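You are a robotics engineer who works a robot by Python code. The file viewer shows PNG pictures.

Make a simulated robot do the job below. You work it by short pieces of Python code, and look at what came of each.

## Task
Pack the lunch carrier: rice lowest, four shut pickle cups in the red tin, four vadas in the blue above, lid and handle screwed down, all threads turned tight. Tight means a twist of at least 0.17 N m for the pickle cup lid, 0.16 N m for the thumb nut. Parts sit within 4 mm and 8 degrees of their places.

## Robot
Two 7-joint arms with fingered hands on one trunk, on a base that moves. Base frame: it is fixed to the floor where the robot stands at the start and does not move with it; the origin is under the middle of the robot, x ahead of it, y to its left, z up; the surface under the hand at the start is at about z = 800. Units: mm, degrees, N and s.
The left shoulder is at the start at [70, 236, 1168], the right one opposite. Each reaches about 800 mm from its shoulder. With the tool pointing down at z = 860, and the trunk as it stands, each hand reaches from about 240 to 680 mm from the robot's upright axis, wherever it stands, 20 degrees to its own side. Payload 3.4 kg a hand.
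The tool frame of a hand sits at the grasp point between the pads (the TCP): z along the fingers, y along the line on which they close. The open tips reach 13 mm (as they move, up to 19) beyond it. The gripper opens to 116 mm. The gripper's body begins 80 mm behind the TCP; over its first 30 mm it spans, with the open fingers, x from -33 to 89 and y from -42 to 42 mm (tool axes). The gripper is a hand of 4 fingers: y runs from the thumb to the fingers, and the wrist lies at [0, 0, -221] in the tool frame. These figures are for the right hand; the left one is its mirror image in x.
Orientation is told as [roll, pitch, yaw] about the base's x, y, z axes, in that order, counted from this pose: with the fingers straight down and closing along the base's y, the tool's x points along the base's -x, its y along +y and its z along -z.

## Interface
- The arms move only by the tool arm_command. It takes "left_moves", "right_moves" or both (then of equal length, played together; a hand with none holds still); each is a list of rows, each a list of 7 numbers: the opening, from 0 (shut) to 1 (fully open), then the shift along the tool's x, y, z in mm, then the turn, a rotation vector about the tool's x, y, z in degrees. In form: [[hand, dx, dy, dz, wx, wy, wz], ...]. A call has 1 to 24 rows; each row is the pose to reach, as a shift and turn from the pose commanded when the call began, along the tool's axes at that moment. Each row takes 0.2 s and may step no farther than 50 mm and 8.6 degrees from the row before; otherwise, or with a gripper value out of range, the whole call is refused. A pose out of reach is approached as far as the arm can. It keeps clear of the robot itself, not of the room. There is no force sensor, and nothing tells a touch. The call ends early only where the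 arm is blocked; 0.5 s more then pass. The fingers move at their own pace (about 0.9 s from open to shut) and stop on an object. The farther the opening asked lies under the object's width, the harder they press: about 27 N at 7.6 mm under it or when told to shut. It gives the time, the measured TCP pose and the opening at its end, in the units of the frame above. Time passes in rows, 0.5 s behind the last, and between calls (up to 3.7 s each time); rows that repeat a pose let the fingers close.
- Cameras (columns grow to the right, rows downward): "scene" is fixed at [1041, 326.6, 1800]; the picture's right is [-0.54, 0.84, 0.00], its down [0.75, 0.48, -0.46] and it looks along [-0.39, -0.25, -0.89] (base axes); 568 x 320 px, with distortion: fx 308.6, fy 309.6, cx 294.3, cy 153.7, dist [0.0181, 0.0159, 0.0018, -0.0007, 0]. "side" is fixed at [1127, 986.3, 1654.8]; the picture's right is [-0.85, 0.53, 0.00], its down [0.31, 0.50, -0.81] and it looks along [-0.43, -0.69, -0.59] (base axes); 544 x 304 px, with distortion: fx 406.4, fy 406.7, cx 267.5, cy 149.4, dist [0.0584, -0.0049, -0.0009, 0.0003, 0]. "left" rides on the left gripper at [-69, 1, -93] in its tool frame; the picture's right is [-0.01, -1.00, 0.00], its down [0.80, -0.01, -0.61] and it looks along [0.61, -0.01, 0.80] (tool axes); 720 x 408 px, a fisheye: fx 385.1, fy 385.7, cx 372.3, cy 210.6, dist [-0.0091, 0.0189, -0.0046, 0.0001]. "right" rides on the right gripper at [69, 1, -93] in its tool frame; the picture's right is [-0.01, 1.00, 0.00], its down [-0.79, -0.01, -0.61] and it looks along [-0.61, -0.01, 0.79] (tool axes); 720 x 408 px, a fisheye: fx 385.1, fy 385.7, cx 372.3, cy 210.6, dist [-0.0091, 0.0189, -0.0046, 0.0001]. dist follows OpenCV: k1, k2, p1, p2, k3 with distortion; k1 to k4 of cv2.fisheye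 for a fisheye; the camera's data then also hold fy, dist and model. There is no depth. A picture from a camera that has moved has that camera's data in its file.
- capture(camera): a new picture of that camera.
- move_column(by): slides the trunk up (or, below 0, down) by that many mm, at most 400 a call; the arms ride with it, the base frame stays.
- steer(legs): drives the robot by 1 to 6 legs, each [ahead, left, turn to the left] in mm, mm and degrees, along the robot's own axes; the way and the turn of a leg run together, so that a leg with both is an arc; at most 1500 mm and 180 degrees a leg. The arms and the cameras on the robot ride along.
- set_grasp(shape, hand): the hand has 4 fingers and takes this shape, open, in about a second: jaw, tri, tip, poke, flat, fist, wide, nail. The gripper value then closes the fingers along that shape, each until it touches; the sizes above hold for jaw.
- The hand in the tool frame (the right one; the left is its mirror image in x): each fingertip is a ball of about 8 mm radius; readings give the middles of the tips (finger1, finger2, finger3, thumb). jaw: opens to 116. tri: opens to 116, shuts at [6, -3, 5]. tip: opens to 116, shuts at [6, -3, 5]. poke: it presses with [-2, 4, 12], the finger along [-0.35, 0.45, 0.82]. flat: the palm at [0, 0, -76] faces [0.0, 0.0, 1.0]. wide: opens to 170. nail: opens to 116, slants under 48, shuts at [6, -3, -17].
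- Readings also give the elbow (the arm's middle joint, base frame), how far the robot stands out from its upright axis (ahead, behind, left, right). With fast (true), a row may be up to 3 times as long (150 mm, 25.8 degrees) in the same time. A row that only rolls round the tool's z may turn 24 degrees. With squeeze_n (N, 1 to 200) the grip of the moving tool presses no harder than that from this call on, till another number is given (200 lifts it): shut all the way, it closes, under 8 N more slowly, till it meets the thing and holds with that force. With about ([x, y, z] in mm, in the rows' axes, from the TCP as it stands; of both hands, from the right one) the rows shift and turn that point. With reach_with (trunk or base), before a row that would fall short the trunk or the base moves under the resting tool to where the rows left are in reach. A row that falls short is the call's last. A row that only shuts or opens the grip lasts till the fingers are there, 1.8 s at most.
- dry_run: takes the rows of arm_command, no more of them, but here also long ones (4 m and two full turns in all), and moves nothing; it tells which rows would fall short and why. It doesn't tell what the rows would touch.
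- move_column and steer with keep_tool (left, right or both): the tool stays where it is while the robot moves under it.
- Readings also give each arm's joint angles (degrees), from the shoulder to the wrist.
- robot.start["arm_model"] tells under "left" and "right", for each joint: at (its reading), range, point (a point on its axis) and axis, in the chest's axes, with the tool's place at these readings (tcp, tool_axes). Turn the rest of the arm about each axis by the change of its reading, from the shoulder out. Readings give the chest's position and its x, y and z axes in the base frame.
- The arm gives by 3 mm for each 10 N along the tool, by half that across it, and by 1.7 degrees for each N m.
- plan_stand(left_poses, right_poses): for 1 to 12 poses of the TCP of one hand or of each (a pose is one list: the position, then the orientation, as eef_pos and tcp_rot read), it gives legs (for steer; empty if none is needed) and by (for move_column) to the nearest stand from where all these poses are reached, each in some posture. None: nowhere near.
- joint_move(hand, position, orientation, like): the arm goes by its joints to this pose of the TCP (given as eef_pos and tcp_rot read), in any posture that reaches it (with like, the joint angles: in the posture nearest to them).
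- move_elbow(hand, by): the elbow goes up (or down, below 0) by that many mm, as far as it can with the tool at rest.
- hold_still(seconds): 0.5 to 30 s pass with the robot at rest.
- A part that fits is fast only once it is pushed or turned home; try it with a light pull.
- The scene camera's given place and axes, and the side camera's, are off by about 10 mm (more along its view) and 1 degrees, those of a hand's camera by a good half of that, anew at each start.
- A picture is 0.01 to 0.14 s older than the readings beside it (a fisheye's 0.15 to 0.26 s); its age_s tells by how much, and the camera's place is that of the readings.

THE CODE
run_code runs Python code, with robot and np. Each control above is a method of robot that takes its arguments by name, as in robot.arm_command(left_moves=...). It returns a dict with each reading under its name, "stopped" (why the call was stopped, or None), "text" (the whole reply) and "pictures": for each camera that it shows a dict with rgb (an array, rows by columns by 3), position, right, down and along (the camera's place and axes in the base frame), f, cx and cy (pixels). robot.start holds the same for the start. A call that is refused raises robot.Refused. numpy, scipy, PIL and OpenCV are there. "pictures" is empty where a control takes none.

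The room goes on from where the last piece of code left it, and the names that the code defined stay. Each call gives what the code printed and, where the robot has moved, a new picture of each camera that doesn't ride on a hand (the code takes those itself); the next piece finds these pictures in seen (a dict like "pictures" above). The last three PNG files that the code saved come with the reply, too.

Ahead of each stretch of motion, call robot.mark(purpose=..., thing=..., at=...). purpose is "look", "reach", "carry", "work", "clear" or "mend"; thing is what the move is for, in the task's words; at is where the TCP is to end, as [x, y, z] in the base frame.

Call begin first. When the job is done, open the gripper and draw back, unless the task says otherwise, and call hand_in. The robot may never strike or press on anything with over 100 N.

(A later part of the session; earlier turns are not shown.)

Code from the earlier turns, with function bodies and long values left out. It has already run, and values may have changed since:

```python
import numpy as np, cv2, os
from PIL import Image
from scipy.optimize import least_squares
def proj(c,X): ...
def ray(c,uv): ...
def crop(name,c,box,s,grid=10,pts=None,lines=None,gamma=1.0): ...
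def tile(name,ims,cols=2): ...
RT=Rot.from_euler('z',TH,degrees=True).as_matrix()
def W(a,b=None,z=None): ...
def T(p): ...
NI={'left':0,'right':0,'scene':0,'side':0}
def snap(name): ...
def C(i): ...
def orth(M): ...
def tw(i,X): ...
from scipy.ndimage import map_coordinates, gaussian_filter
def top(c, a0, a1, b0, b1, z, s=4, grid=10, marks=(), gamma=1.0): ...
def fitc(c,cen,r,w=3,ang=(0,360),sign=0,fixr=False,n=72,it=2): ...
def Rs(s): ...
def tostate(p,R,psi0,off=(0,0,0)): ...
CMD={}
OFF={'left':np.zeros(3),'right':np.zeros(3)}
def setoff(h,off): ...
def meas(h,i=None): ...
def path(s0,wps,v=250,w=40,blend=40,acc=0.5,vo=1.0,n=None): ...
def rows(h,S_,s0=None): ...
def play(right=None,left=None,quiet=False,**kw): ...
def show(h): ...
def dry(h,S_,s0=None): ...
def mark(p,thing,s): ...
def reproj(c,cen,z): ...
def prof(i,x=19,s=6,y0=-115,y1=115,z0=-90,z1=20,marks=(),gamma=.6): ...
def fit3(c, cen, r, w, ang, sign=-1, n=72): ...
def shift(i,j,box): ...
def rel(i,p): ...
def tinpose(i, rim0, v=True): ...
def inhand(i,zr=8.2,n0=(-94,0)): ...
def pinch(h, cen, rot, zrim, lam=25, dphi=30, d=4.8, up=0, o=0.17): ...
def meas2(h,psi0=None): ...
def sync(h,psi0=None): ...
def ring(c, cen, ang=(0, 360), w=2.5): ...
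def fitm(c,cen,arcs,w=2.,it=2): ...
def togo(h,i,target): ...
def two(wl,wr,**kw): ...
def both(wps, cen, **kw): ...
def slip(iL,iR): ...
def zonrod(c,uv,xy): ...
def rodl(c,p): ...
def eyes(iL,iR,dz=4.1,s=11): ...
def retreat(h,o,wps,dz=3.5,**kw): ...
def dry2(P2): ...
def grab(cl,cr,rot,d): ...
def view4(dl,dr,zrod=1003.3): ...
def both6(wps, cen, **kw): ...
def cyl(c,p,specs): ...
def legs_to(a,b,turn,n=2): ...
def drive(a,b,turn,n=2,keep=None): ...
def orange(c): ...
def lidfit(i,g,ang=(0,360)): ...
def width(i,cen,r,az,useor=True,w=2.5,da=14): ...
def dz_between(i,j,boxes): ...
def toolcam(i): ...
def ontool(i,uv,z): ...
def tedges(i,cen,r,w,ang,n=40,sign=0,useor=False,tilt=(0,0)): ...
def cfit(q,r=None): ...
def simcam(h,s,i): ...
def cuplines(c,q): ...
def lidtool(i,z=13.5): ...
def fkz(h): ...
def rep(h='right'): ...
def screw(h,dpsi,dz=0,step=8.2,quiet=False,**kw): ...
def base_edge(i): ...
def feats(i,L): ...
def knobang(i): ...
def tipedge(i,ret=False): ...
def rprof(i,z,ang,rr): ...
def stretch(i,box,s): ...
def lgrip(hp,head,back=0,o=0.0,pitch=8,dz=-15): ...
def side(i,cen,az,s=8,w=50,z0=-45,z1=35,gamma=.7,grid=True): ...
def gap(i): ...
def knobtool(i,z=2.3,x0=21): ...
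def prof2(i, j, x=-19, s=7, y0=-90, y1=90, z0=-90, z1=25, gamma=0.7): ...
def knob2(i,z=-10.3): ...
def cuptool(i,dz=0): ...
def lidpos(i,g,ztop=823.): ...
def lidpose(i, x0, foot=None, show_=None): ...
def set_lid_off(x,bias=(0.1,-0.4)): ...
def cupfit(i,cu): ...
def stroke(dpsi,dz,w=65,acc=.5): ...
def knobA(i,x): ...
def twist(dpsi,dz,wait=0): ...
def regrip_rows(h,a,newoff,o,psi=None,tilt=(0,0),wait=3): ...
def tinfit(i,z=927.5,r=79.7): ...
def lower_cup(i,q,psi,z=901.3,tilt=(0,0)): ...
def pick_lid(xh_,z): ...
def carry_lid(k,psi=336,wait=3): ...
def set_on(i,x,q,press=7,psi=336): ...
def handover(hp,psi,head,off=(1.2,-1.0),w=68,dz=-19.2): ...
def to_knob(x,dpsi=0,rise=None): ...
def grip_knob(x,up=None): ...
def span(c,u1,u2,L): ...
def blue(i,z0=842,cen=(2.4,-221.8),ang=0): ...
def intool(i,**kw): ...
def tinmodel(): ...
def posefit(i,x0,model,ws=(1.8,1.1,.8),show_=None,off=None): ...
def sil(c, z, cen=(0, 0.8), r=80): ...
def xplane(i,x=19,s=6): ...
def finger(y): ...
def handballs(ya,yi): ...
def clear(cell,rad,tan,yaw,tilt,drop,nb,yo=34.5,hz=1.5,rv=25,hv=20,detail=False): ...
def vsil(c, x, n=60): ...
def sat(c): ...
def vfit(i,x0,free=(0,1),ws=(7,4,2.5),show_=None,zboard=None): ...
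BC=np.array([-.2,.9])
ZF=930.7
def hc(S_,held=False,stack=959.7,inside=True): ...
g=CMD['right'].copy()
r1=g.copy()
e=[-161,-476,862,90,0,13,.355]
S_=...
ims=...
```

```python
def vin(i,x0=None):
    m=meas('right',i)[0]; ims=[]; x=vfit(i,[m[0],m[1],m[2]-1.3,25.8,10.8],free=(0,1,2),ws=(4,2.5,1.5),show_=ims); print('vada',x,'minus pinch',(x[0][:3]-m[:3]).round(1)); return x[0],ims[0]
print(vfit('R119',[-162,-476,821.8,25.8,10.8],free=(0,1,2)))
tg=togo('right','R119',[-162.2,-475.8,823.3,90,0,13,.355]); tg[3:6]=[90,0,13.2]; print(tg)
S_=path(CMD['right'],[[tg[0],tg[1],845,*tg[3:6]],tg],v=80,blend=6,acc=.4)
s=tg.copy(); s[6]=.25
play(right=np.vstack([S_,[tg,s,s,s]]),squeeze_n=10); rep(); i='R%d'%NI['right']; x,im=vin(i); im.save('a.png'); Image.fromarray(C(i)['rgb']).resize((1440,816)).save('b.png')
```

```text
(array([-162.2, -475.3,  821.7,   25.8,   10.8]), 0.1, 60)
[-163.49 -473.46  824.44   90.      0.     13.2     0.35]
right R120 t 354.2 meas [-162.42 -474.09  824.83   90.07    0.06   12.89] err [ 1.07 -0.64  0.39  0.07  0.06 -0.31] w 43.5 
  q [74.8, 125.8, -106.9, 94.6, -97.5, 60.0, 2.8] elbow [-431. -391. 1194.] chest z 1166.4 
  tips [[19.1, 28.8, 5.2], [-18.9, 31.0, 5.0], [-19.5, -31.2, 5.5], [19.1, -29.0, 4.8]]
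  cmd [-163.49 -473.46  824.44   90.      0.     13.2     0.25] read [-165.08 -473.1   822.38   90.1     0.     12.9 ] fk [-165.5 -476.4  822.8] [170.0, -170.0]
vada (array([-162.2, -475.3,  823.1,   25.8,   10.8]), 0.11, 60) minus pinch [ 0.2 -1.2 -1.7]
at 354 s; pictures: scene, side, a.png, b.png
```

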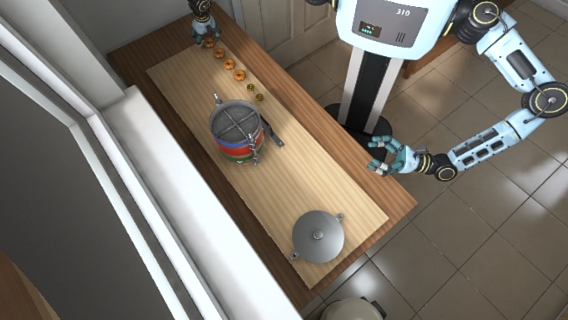

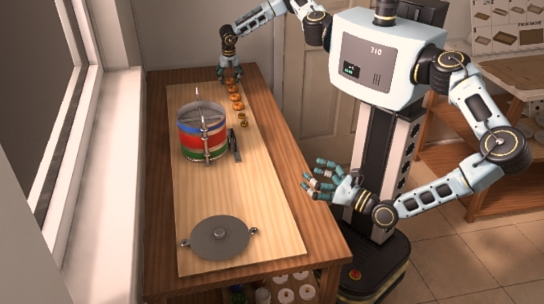

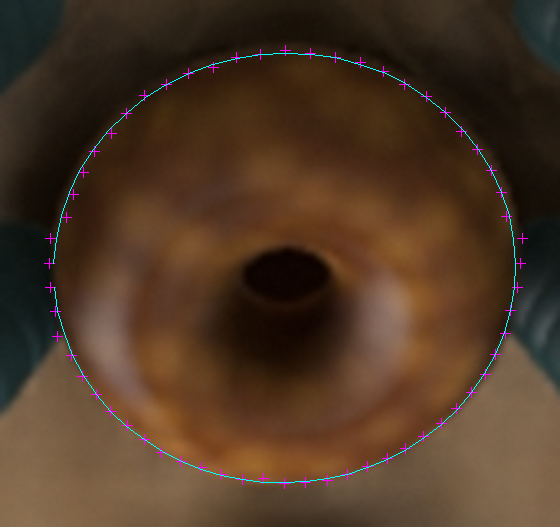

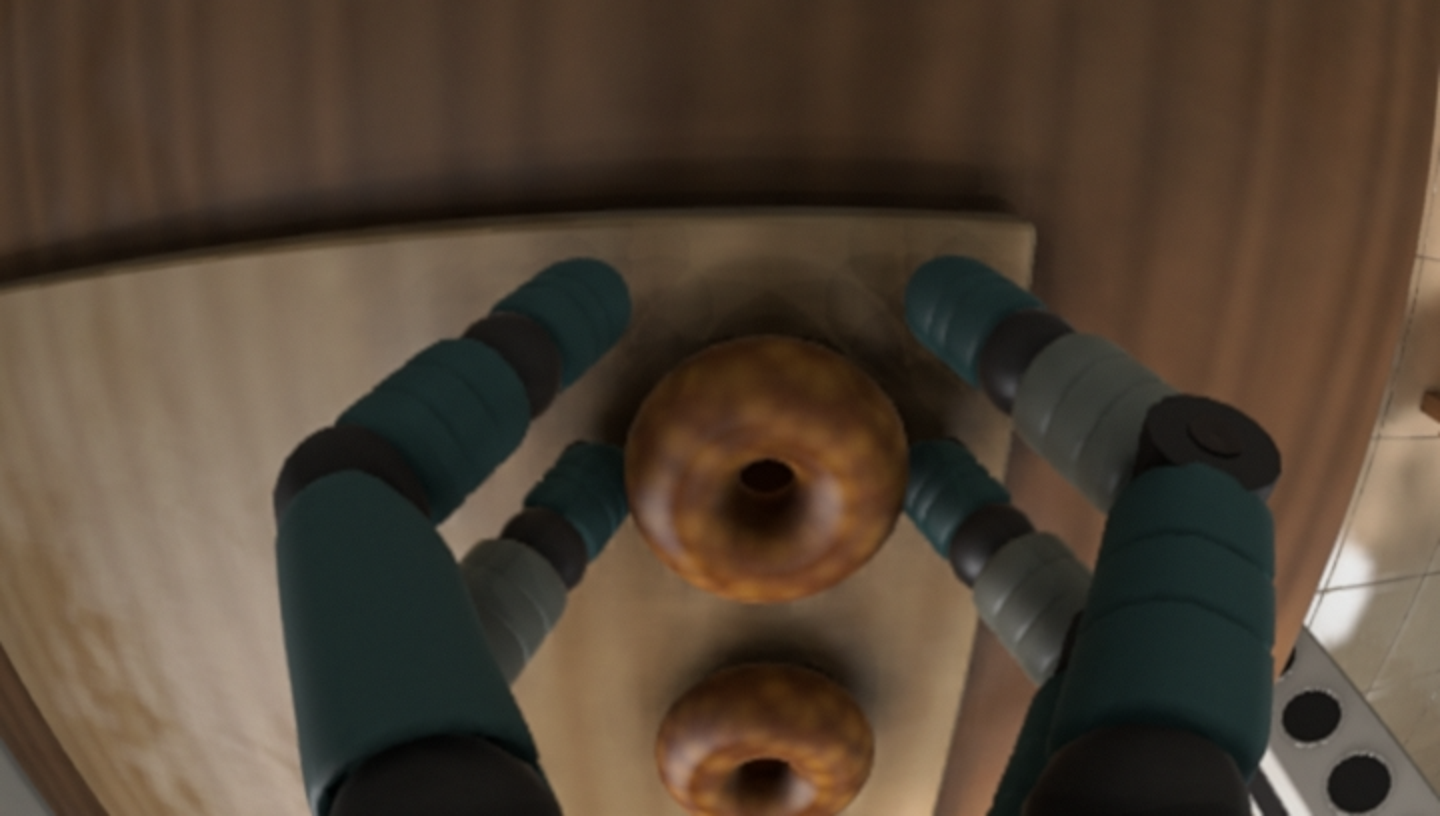

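```python
g=CMD['right'].copy(); e=g.copy(); e[2]+=22
mark('carry','vada',[32,33,946])
play(right=path(g,[e],v=90,acc=.4)); rep(); i='R%d'%NI['right']; x,im=vin(i); im.save('a.png')
for nb,tl in(([],(-10,-13,-16)),([(1,-1),(-1,1),(-1,-1)],(-20,-23,-26,-29))):
  for drop in(1.5,3,5):
    for t_ in tl: print(len(nb),drop,t_,clear((1,1),46.3,0,0,t_,drop,nb,yo=35,hz=1.5,rv=25.8,hv=21.6,detail=True))
```

```text
right R121 t 355.6 meas [-163.89 -474.71  845.91   90.05    0.09   12.99] err [-0.4  -1.26 -0.53  0.05  0.09 -0.21] w 43.5 
  q [73.5, 128.0, -102.8, 96.2, -96.4, 63.0, 1.6] elbow [-435. -390. 1201.] chest z 1166.4 
  tips [[19.1, 28.8, 5.2], [-18.7, 30.8, 4.2], [-19.5, -31.2, 5.5], [19.1, -29.0, 4.8]]
  cmd [-163.49 -473.46  846.44   90.      0.     13.2     0.25] read [-164.89 -473.66  845.18   90.1     0.     12.9 ] fk [-167.1 -477.7  844.9] [170.0, -170.0]
vada (array([-163.8, -476.3,  845. ,   25.8,   10.8]), 0.17, 59) minus pinch [ 0.1 -1.6 -0.9]
0 1.5 -10 {'floor': 3.1, 'rib': 0.4, 'wall': 4.7, 'rod': 5.4, 'nb': 99.0}
0 1.5 -13 {'floor': 3.2, 'rib': 0.1, 'wall': 3.8, 'rod': 4.1, 'nb': 99.0}
0 1.5 -16 {'floor': 3.3, 'rib': -0.2, 'wall': 2.9, 'rod': 3.0, 'nb': 99.0}
0 3 -10 {'floor': 4.6, 'rib': 0.4, 'wall': 5.2, 'rod': 5.4, 'nb': 99.0}
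0 3 -13 {'floor': 4.7, 'rib': 0.1, 'wall': 4.5, 'rod': 4.1, 'nb': 99.0}
0 3 -16 {'floor': 4.8, 'rib': -0.2, 'wall': 3.8, 'rod': 3.0, 'nb': 99.0}
0 5 -10 {'floor': 6.6, 'rib': 0.5, 'wall': 5.7, 'rod': 5.4, 'nb': 99.0}
0 5 -13 {'floor': 6.7, 'rib': 0.2, 'wall': 5.1, 'rod': 4.1, 'nb': 99.0}
0 5 -16 {'floor': 6.8, 'rib': 0.0, 'wall': 4.4, 'rod': 3.0, 'nb': 99.0}
3 1.5 -20 {'floor': 3.5, 'rib': -0.6, 'wall': 1.7, 'rod': 2.1, 'nb': -3.6}
3 1.5 -23 {'floor': 3.7, 'rib': -0.9, 'wall': 0.7, 'rod': 1.8, 'nb': -2.0}
3 1.5 -26 {'floor': 3.9, 'rib': -1.2, 'wall': -0.3, 'rod': 1.8, 'nb': -0.3}
3 1.5 -29 {'floor': 4.1, 'rib': -1.5, 'wall': -1.3, 'rod': 2.1, 'nb': 1.5}
3 3 -20 {'floor': 5.0, 'rib': -0.6, 'wall': 2.6, 'rod': 2.1, 'nb': -2.3}
3 3 -23 {'floor': 5.2, 'rib': -0.9, 'wall': 1.7, 'rod': 1.8, 'nb': -0.6}
3 3 -26 {'floor': 5.4, 'rib': -1.2, 'wall': 0.7, 'rod': 1.8, 'nb': 1.2}
3 3 -29 {'floor': 5.6, 'rib': -1.5, 'wall': -0.2, 'rod': 2.1, 'nb': 2.9}
3 5 -20 {'floor': 7.0, 'rib': -0.3, 'wall': 3.4, 'rod': 2.1, 'nb': -0.5}
3 5 -23 {'floor': 7.2, 'rib': -0.4, 'wall': 2.7, 'rod': 1.8, 'nb': 1.3}
3 5 -26 {'floor': 7.4, 'rib': -0.5, 'wall': 2.0, 'rod': 1.8, 'nb': 3.1}
3 5 -29 {'floor': 7.6, 'rib': -0.4, 'wall': 1.3, 'rod': 2.1, 'nb': 4.9}
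at 356 s; pictures: scene, side, a.png
```

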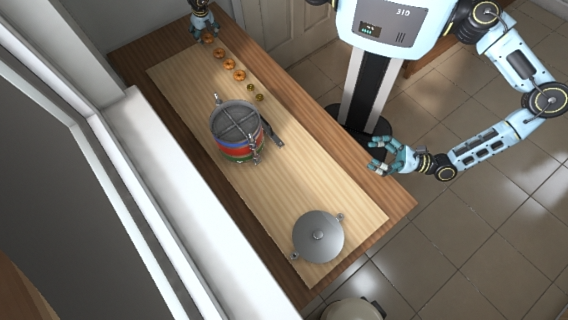

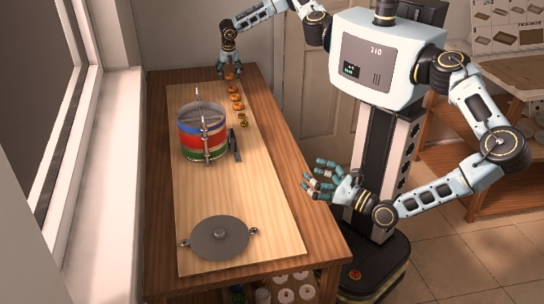

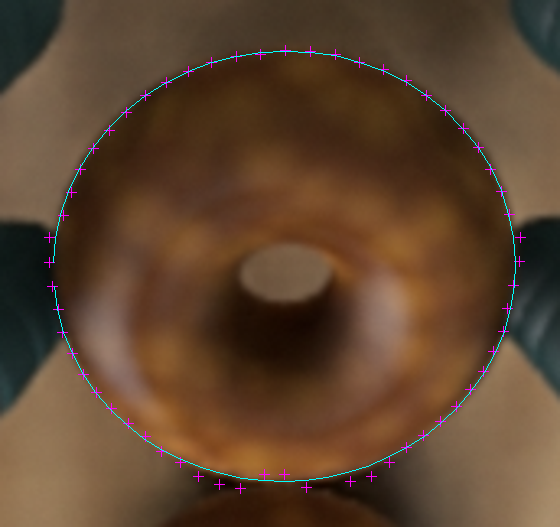

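```python
def bluefit(i,show_=None):
    c=C(i); x=np.array([BC[0],BC[1],ZF+29.]); out=[]
    for r_ in(77.7,80):
        f=fitc(c,x,r_,1.6 if out else 2.5,(0,360),fixr=True,n=180,it=3); out.append(f)
    return out
def carry_v(cell,psi,ty,hover=984):
    q=BC+np.array(cell)*33.3; g=CMD['right'].copy(); e=[q[0],q[1],hover,psi,0,ty,g[6]]
    d=q-g[:2]; d/=np.linalg.norm(d); ps=lambda f:g[3]+(psi-g[3])*f
    S_=path(g,[[*(g[:2]+12*d),930,ps(.15)],[*(q-190*d),1042,ps(.6)],[q[0],q[1],1040,psi],e],v=235,w=40,blend=[50,70,28],acc=.6)
    hc(S_,held=True); return S_
S_=carry_v((1,1),45,13.2); print(len(S_))
if dry2(dict(right=S_)):
    play(right=S_); rep(); i='R%d'%NI['right']; x,im=vin(i); print(bluefit(i))
    top(C(i),-100,100,-110,110,ZF+8.2,4.5,10,marks=[(BC[0]+a*32.8,BC[1]+b*32.8,25.8) for a in(1,-1) for b in(1,-1)]+[(*BC,77.7),(*BC,1)]).save('a.png'); Image.fromarray(C(i)['rgb']).resize((1440,816)).save('b.png')
```

```text
{'rod': (14.7, [33.0, 34.0, 984.0]), 'wall': (17.2, [33.0, 34.0, 984.0]), 'eye': (29.1, [33.0, 34.0, 984.0]), 'board': (30.5, [-163.0, -473.0, 854.0])}
18
dry every row is in reach
right R122 t 361.2 meas [ 35.49  33.49 983.77  45.04   0.07  13.3 ] err [ 2.39 -0.71 -0.23  0.04  0.07  0.1 ] w 42.7 
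  q [-57.8, 145.8, 37.0, 66.1, -51.5, 87.1, 88.6] elbow [-176. -136. 1273.] chest z 1168.6 
  tips [[19.1, 28.8, 5.2], [-19.4, 30.8, 5.4], [-18.9, -30.1, 4.8], [19.3, -29.1, 5.1]]
  cmd [ 33.1   34.2  984.    45.     0.    13.2    0.25] read [ 34.37  33.23 982.72  45.    -0.    13.4 ] fk [ 31.3  32.3 984.5] [80.0, -260.0]
vada (array([ 34.2,  31.7, 985.3,  25.8,  10.8]), 0.21, 60) minus pinch [-1.3 -1.8  1.5]
[(array([ -0.38,   0.63, 959.7 ]), np.float64(77.7), 0.27, 75), (array([  0.4 ,   1.44, 959.7 ]), np.float64(80.0), 0.44, 82)]
at 361 s; pictures: scene, side, a.png, b.png
```

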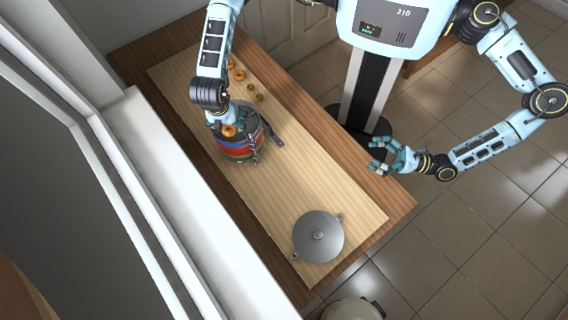

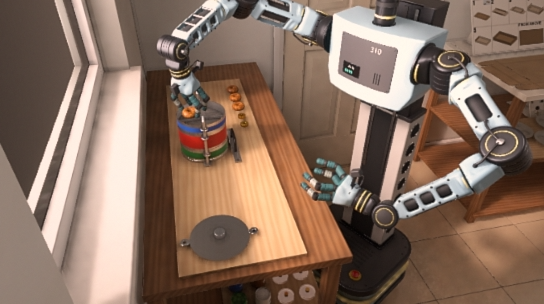

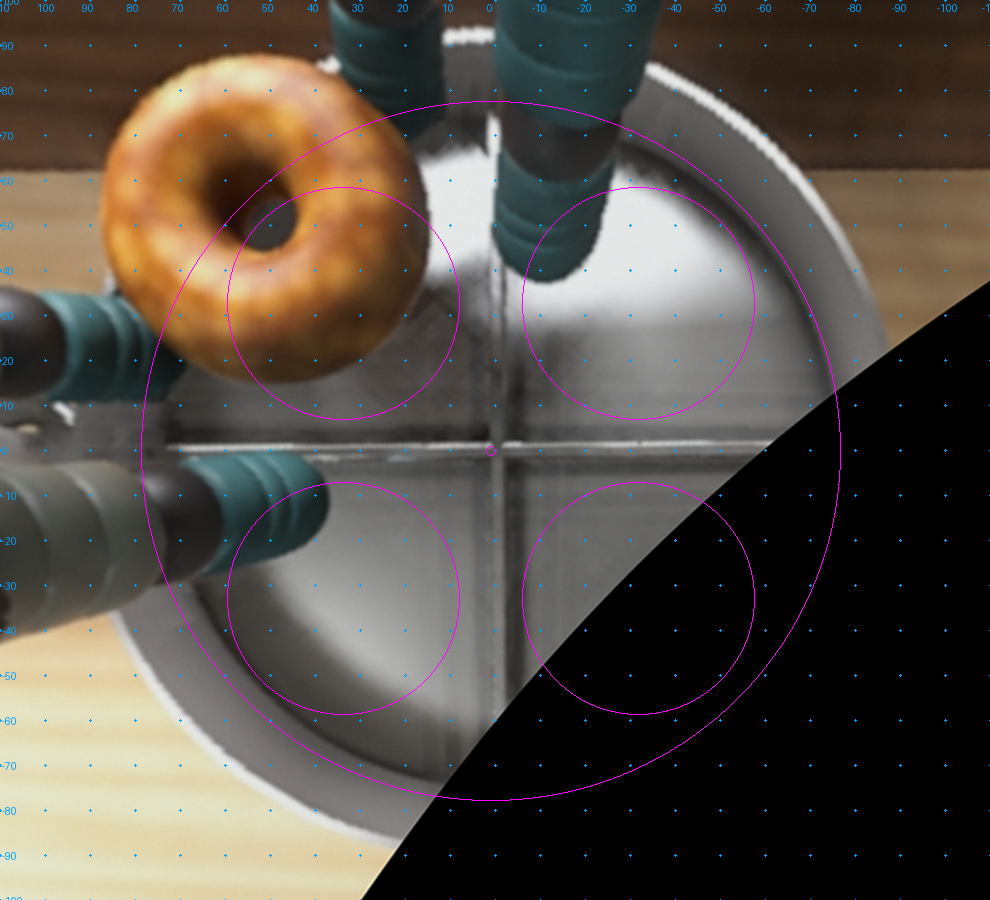

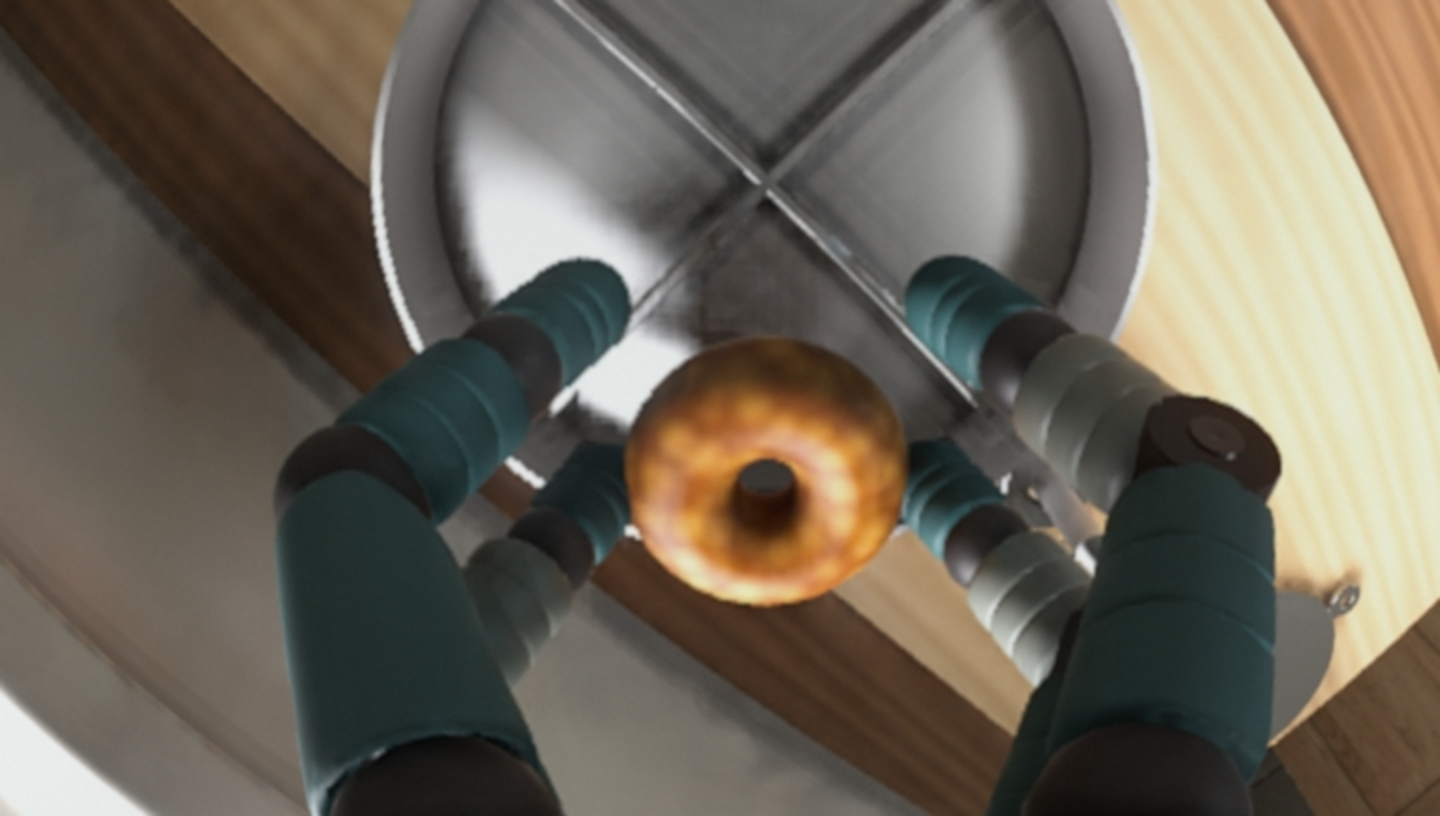

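```python
def lower_v(i,cen,cell,z,rad=33.4):
    g=CMD['right'].copy(); q=np.array(cen)+np.array(cell)*rad; tg=togo('right',i,[q[0],q[1],z,*g[3:]]); tg[3:]=g[3:]; print(tg)
    play(right=path(g,[[tg[0],tg[1],g[2]-12],tg],v=85,blend=6,acc=.45)); rep(); j='R%d'%NI['right']; vin(j); return j
i=lower_v('R122',(.3,.1),(1,1),943.8)
Image.fromarray(C(i)['rgb']).resize((1440,816)).save('b.png')
top(C(i),-60,100,-80,110,ZF+8.2,5,10,marks=[(BC[0]+a*32.8,BC[1]+b*32.8,25.8) for a in(1,-1) for b in(1,-1)]+[(*BC,77.7),(*BC,1)]).save('a.png')
```

```text
[ 31.31  34.21 944.03  45.     0.    13.2    0.25]
right R123 t 362.8 meas [ 31.4   32.98 944.26  45.     0.08  13.22] err [ 0.09 -1.23  0.23  0.    0.08  0.02] w 42.7 
  q [-60.9, 145.6, 35.7, 68.1, -51.9, 82.0, 89.5] elbow [-171. -128. 1260.] chest z 1168.6 
  tips [[19.1, 28.8, 5.2], [-19.4, 30.8, 5.4], [-18.9, -30.1, 4.8], [19.3, -29.1, 5.1]]
  cmd [ 31.31  34.21 944.03  45.     0.    13.2    0.25] read [ 30.26  33.85 944.62  45.    -0.    13.4 ] fk [ 27.6  32.3 945.5] [80.0, -260.0]
vada (array([ 30.3,  31.2, 945.1,  25.8,  10.8]), 0.18, 60) minus pinch [-1.1 -1.8  0.8]
at 363 s; pictures: scene, side, b.png, a.png
```

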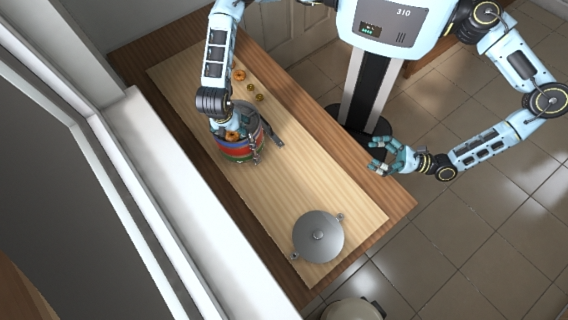

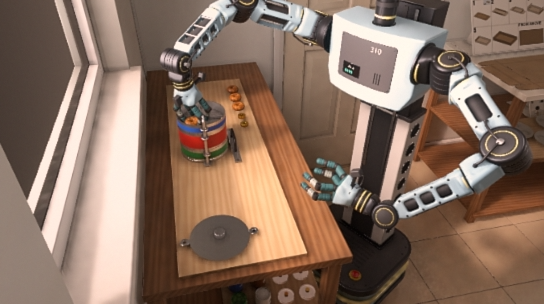

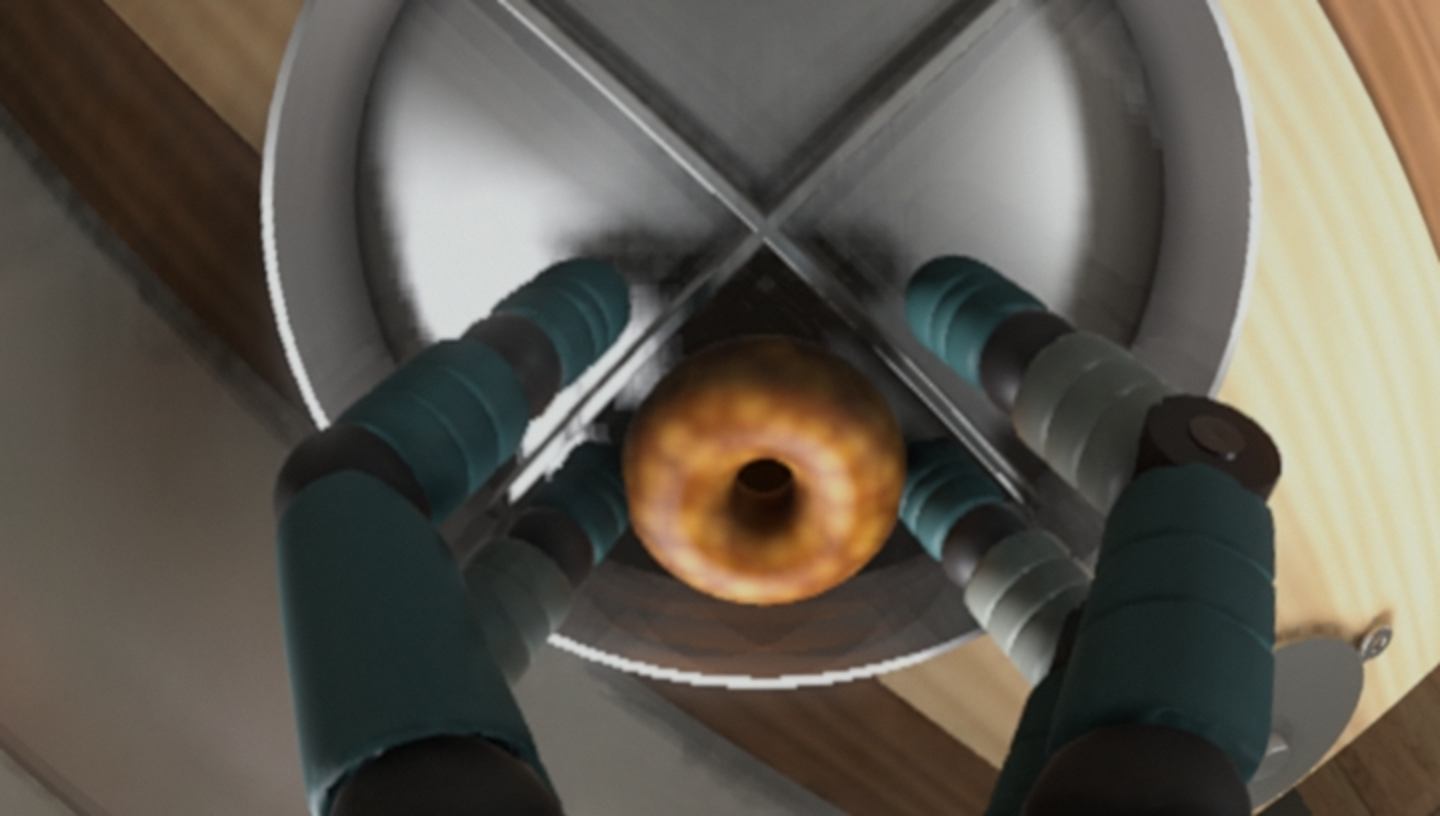

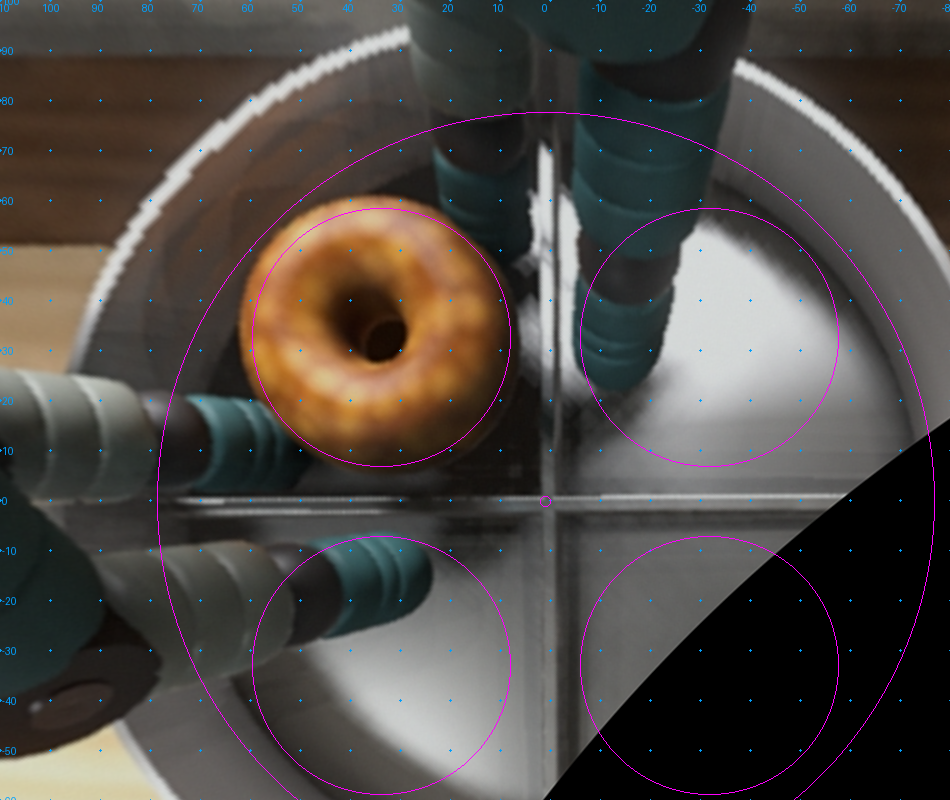

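```python
def release_v(nudge,nxt,psi,ty,off):
    g=CMD['right'].copy(); a=g.copy(); a[:3]+=nudge; r1=a.copy(); r1[6]=.325; r2=r1.copy(); r2[2]+=2
    S0=np.array([a,a,r1,r2]); o0=OFF['right'].copy(); off=np.array(off,float)
    cv=lambda s:np.r_[T(W(s[:3])+Rs(s)@(off-o0)),s[3:]]
    up=r2.copy(); up[2]=985; up2=r2.copy(); up2[2]=1040; up2[:2]=BC+(up2[:2]-BC)*.75
    S0=np.array([cv(s) for s in S0]); up,up2=cv(up),cv(up2); up2[2]=1046; setoff('right',off)
    e=[nxt[0],nxt[1],860,psi,0,ty,.355]; d=np.array(nxt)-up2[:2]; L=np.linalg.norm(d); d/=L; f=lambda k,t:g[k]+(e[k]-g[k])*t
    S_=np.vstack([S0,path(S0[-1],[up,up2,[*(up2[:2]+d*190),1040,f(3,.6),0,f(5,.6),.345],[nxt[0],nxt[1],900,psi,0,ty,.355],e],v=235,w=40,blend=[20,28,60,25],acc=.6)])
    hc(S_); print(len(S_)); return S_
S_=release_v([1.6,1.0,-1.5],(-161.5,-250.5),90,-13,(19,0,4.7))
def go_v(S_):
    if dry2(dict(right=S_)):
        mark('clear','vada',S_[8]); play(right=S_[:4],quiet=True) if 0 else None
        mark('reach','vada',[S_[-1][0],S_[-1][1],823])
        play(right=S_); rep(); i='R%d'%NI['right']; ims=[]; e=S_[-1]
        x=vfit(i,[e[0],e[1],821.8,25.8,10.8],free=(0,1,2),show_=ims); print(x); print(vfit(i,[e[0],e[1],821.8,25.8,10.8],free=(0,1),show_=ims))
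        tile('a.png',ims,2); Image.fromarray(C(i)['rgb']).resize((1440,816)).save('b.png')
print(dry('right',S_))
```

```text
{'rod': (2.3, [7.0, 9.0, 951.0]), 'wall': (1.1, [7.0, 9.0, 951.0]), 'eye': (6.3, [7.0, 9.0, 951.0]), 'board': (38.4, [-162.0, -250.0, 860.0])}
18
dry right every row is in reach
right fingertips at the last pose, as now bent (base frame): [[434.0, -292.0, 859.0], [445.0, -256.0, 867.0], [502.0, -275.0, 867.0], [489.0, -310.0, 860.0]]
every row is in reach
right fingertips at the last pose, as now bent (base frame): [[434.0, -292.0, 859.0], [445.0, -256.0, 867.0], [502.0, -275.0, 867.0], [489.0, -310.0, 860.0]]
at 363 s; pictures: scene, side
```

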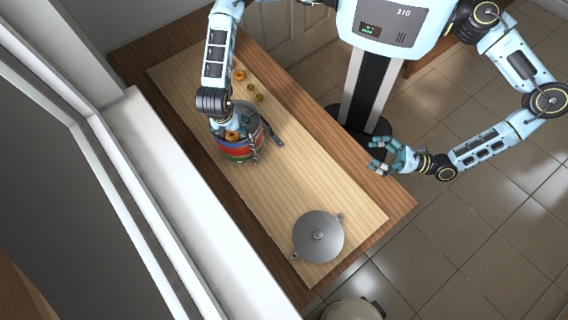

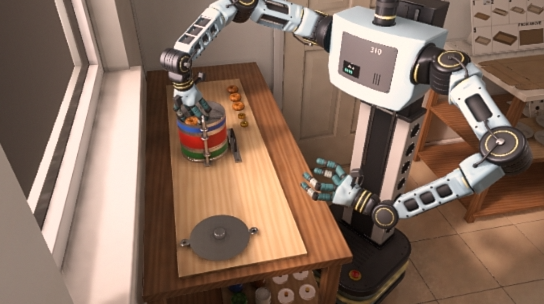

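```python
setoff('right',(-19,0,4.7))
def let_go(nudge):
    g=CMD['right'].copy(); a=g.copy(); a[:3]+=nudge; r1=a.copy(); r1[6]=.32; r2=r1.copy(); r2[2]+=2; up=r2.copy(); up[2]=975; e=r2.copy(); e[2]=1012; e[:2]=BC+(e[:2]-BC)*.8
    S_=np.vstack([([a,a] if np.any(nudge) else [])+[r1,r2],path(r2,[up,e],v=150,blend=15,acc=.45)]); mark('clear','vada',e); play(right=S_); return 'R%d'%NI['right']
def next_v(nxt,psi,ty,off):
    setoff('right',off); g=CMD['right'].copy(); e=[nxt[0],nxt[1],860,psi,0,ty,.355]; d=np.array(nxt)-g[:2]; d/=np.linalg.norm(d); f=lambda k,t:g[k]+(e[k]-g[k])*t
    S_=path(g,[[*(g[:2]+d*12),1046],[*(g[:2]+d*185),1040,f(3,.55),0,f(5,.55),.345],[nxt[0],nxt[1],900,psi,0,ty,.355],e],v=235,w=40,blend=[28,60,25],acc=.6)
    hc(S_); print(len(S_)); return S_
def go_v(S_):
    if dry2(dict(right=S_)):
        mark('reach','vada',[S_[-1][0],S_[-1][1],823])
        play(right=S_); rep(); i='R%d'%NI['right']; ims=[]; e=S_[-1]
        x=vfit(i,[e[0],e[1],821.8,25.8,10.8],free=(0,1,2),show_=ims); print(x); print(vfit(i,[e[0],e[1],821.8,25.8,10.8],free=(0,1),show_=ims))
        tile('a.png',ims,2); Image.fromarray(C(i)['rgb']).resize((1440,816)).save('b.png')
def tinview(i,name='c.png',z=None):
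    top(C(i),-100,100,-110,110,z or ZF+9.5,4.5,10,marks=[(BC[0]+a*32.8,BC[1]+b*32.8,25.8) for a in(1,-1) for b in(1,-1)]+[(*BC,77.7),(*BC,1)]).save(name)
print(CMD['right'])
i=let_go([1.6,1.0,-1.5]); tinview(i); print(vfit(i,[33,33,941.5,25.8,10.8]))
go_v(next_v((-161.5,-250.5),90,-13,(19,0,4.7)))
```

```text
[ 31.31  34.21 944.03  45.     0.    13.2    0.25]
right R124 t 365.6 meas [  26.31   26.48 1011.38   45.03    0.07   13.21] err [ 0.02 -1.87 -0.62  0.03  0.07  0.01] w 53.3 
  q [-52.5, 145.0, 35.2, 69.2, -50.2, 89.1, 89.0] elbow [-184. -141. 1291.] chest z 1168.6 
  tips [[19.2, 35.3, 5.1], [-19.4, 34.4, 4.8], [-17.4, -33.6, 4.3], [18.7, -34.7, 4.6]]
(array([ 38.6,  38. , 941.5,  25.8,  10.8]), 0.18, 38)
{'rod': (24.5, [-62.0, -96.0, 1042.0]), 'wall': (54.9, [-2.0, -1.0, 1027.0]), 'eye': (59.3, [-2.0, -1.0, 1027.0]), 'board': (38.4, [-162.0, -250.0, 860.0])}
12
dry every row is in reach
right R125 t 368.5 meas [-161.78 -250.25  860.02   89.79    0.01  -13.21] err [-0.28  0.25  0.02 -0.21  0.01 -0.21] w 59.1 
  q [-49.9, 39.0, 57.6, 123.7, -105.1, 98.3, 20.8] elbow [-455. -351. 1034.] chest z 1168.9 
  tips [[19.3, 37.7, 5.1], [-19.1, 37.7, 4.9], [-18.7, -36.9, 4.1], [18.6, -38.2, 3.7]]
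  cmd [-161.5  -250.5   860.     90.      0.    -13.      0.36] read [-163.32 -250.58  860.49   89.8     0.    -13.2 ] fk [-165.9 -251.7  860.1] [150.0, -190.0]
(array([-163.5, -249.3,  819.8,   25.8,   10.8]), 0.09, 60)
(array([-163.5, -250.5,  821.8,   25.8,   10.8]), 0.4, 60)
at 369 s; pictures: scene, side, c.png, a.png, b.png
```

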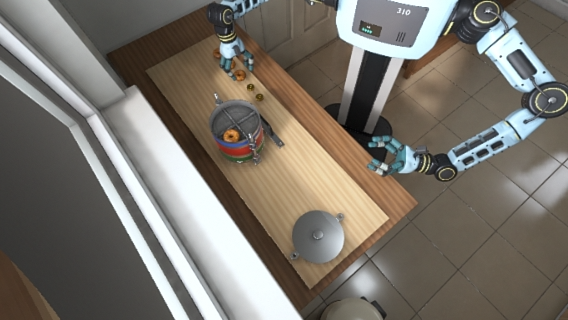

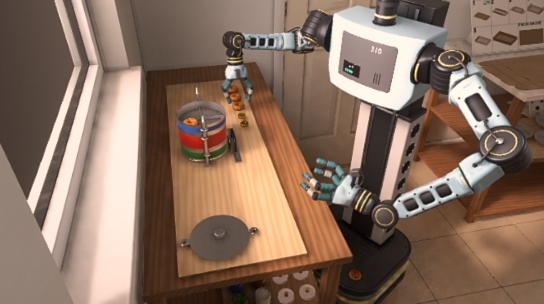

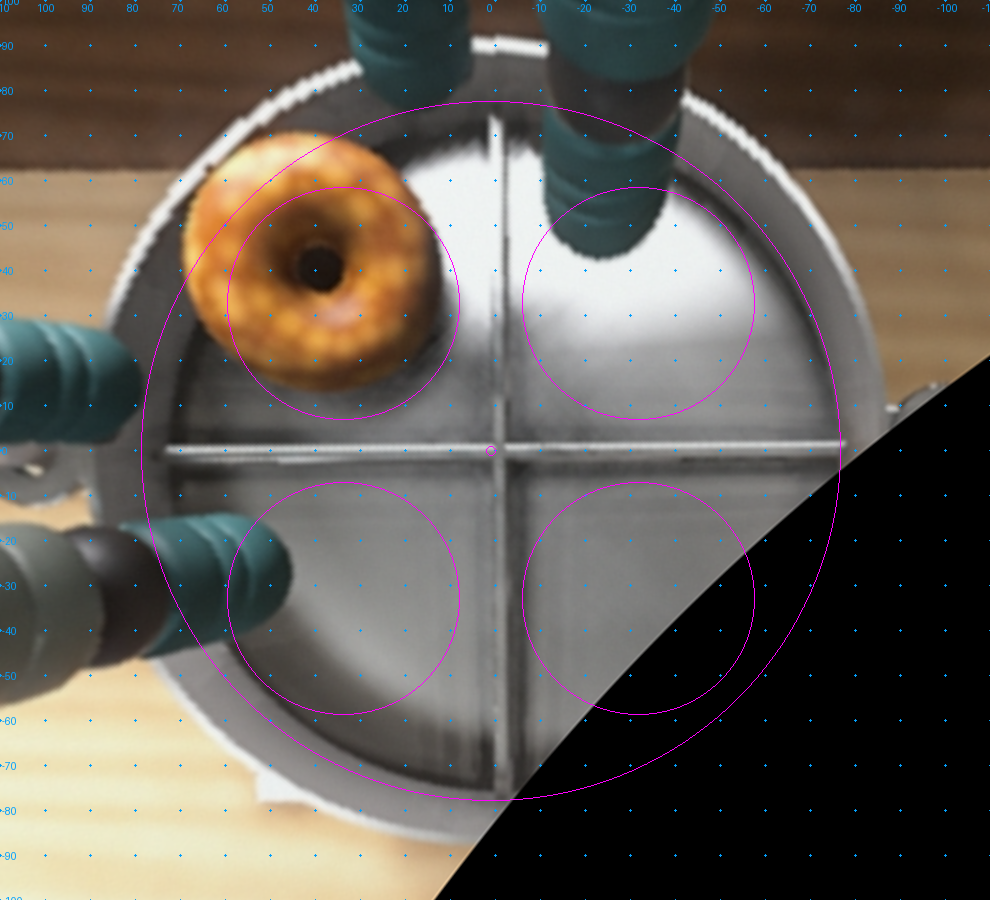

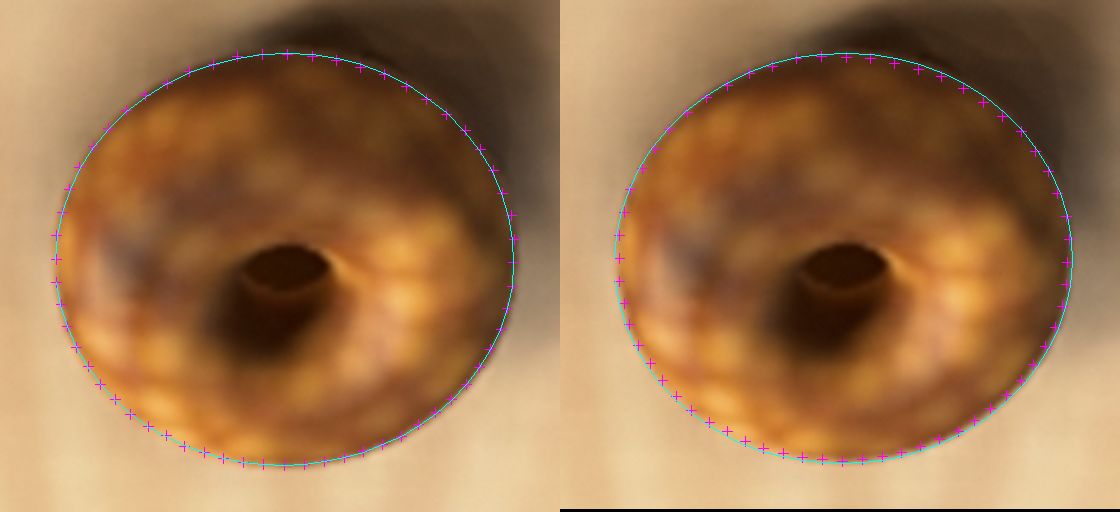

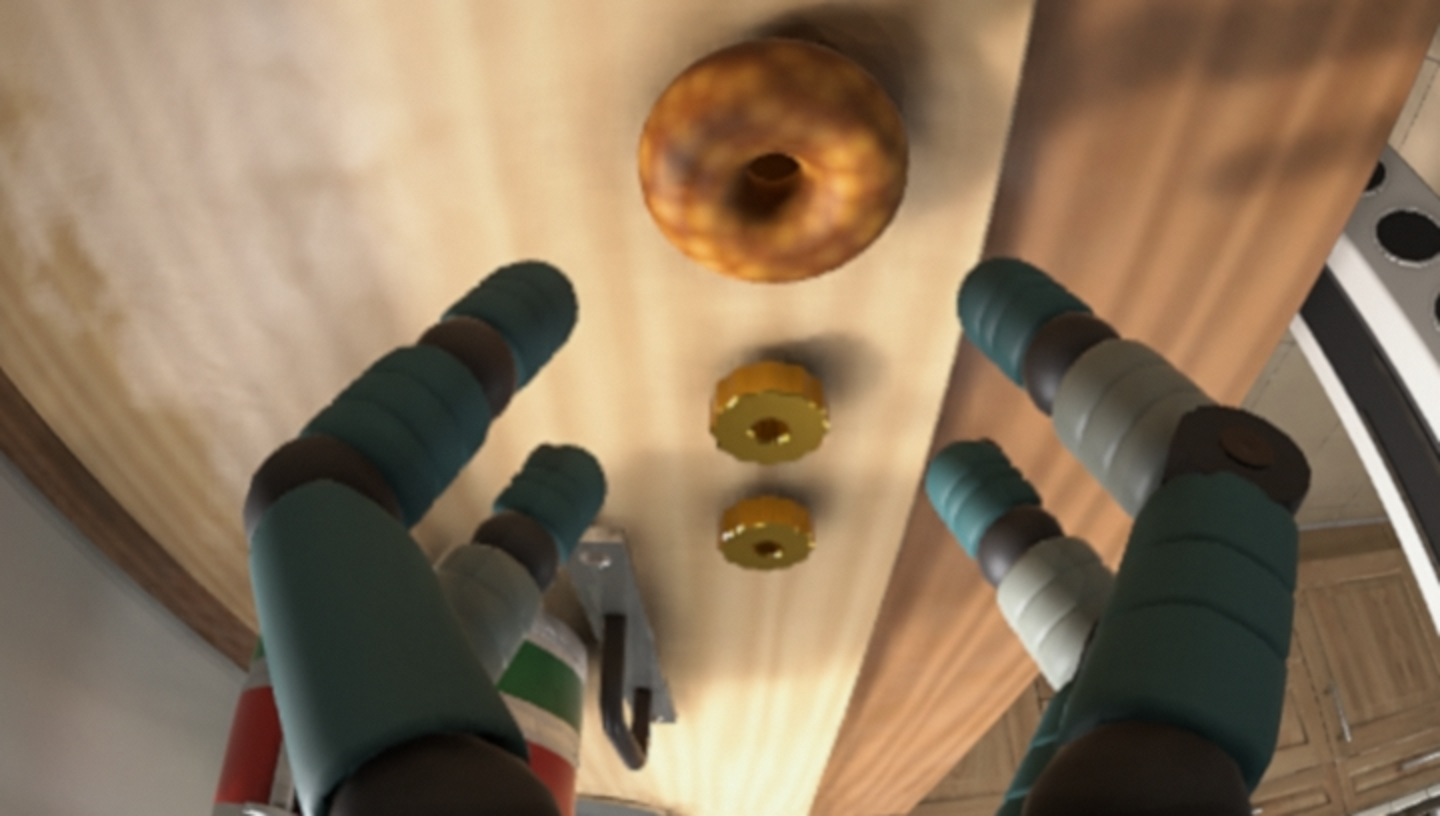

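```python
ims=[]; print(vfit('R124',[38,38,950,25.8,10.8],free=(0,1,2),show_=ims))
ims.append(crop(None,C('R124'),(300,110,470,270),4,grid=0))
tile('a.png',ims,2)
d=snap('side'); s_=snap('scene'); j=snap('left')
tile('b.png',[crop(None,C(d),(170,90,235,150),11,grid=0),crop(None,C(s_),(205,95,270,155),11,grid=0)],2)
crop('c.png',C(j),(310,0,470,100),8,grid=10)
print(vfit(d,[35,35,945,25.8,10.8],free=(0,1)),vfit(s_,[35,35,945,25.8,10.8],free=(0,1)))
```

```text
(array([ 36.2,  34.6, 958. ,  25.8,  10.8]), 0.51, 59)
(array([ 37.6,  28.7, 945. ,  25.8,  10.8]), 0.47, 43) (array([ 35.6,  33.7, 945. ,  25.8,  10.8]), 0.77, 48)
at 369 s; pictures: a.png, b.png, c.png
```

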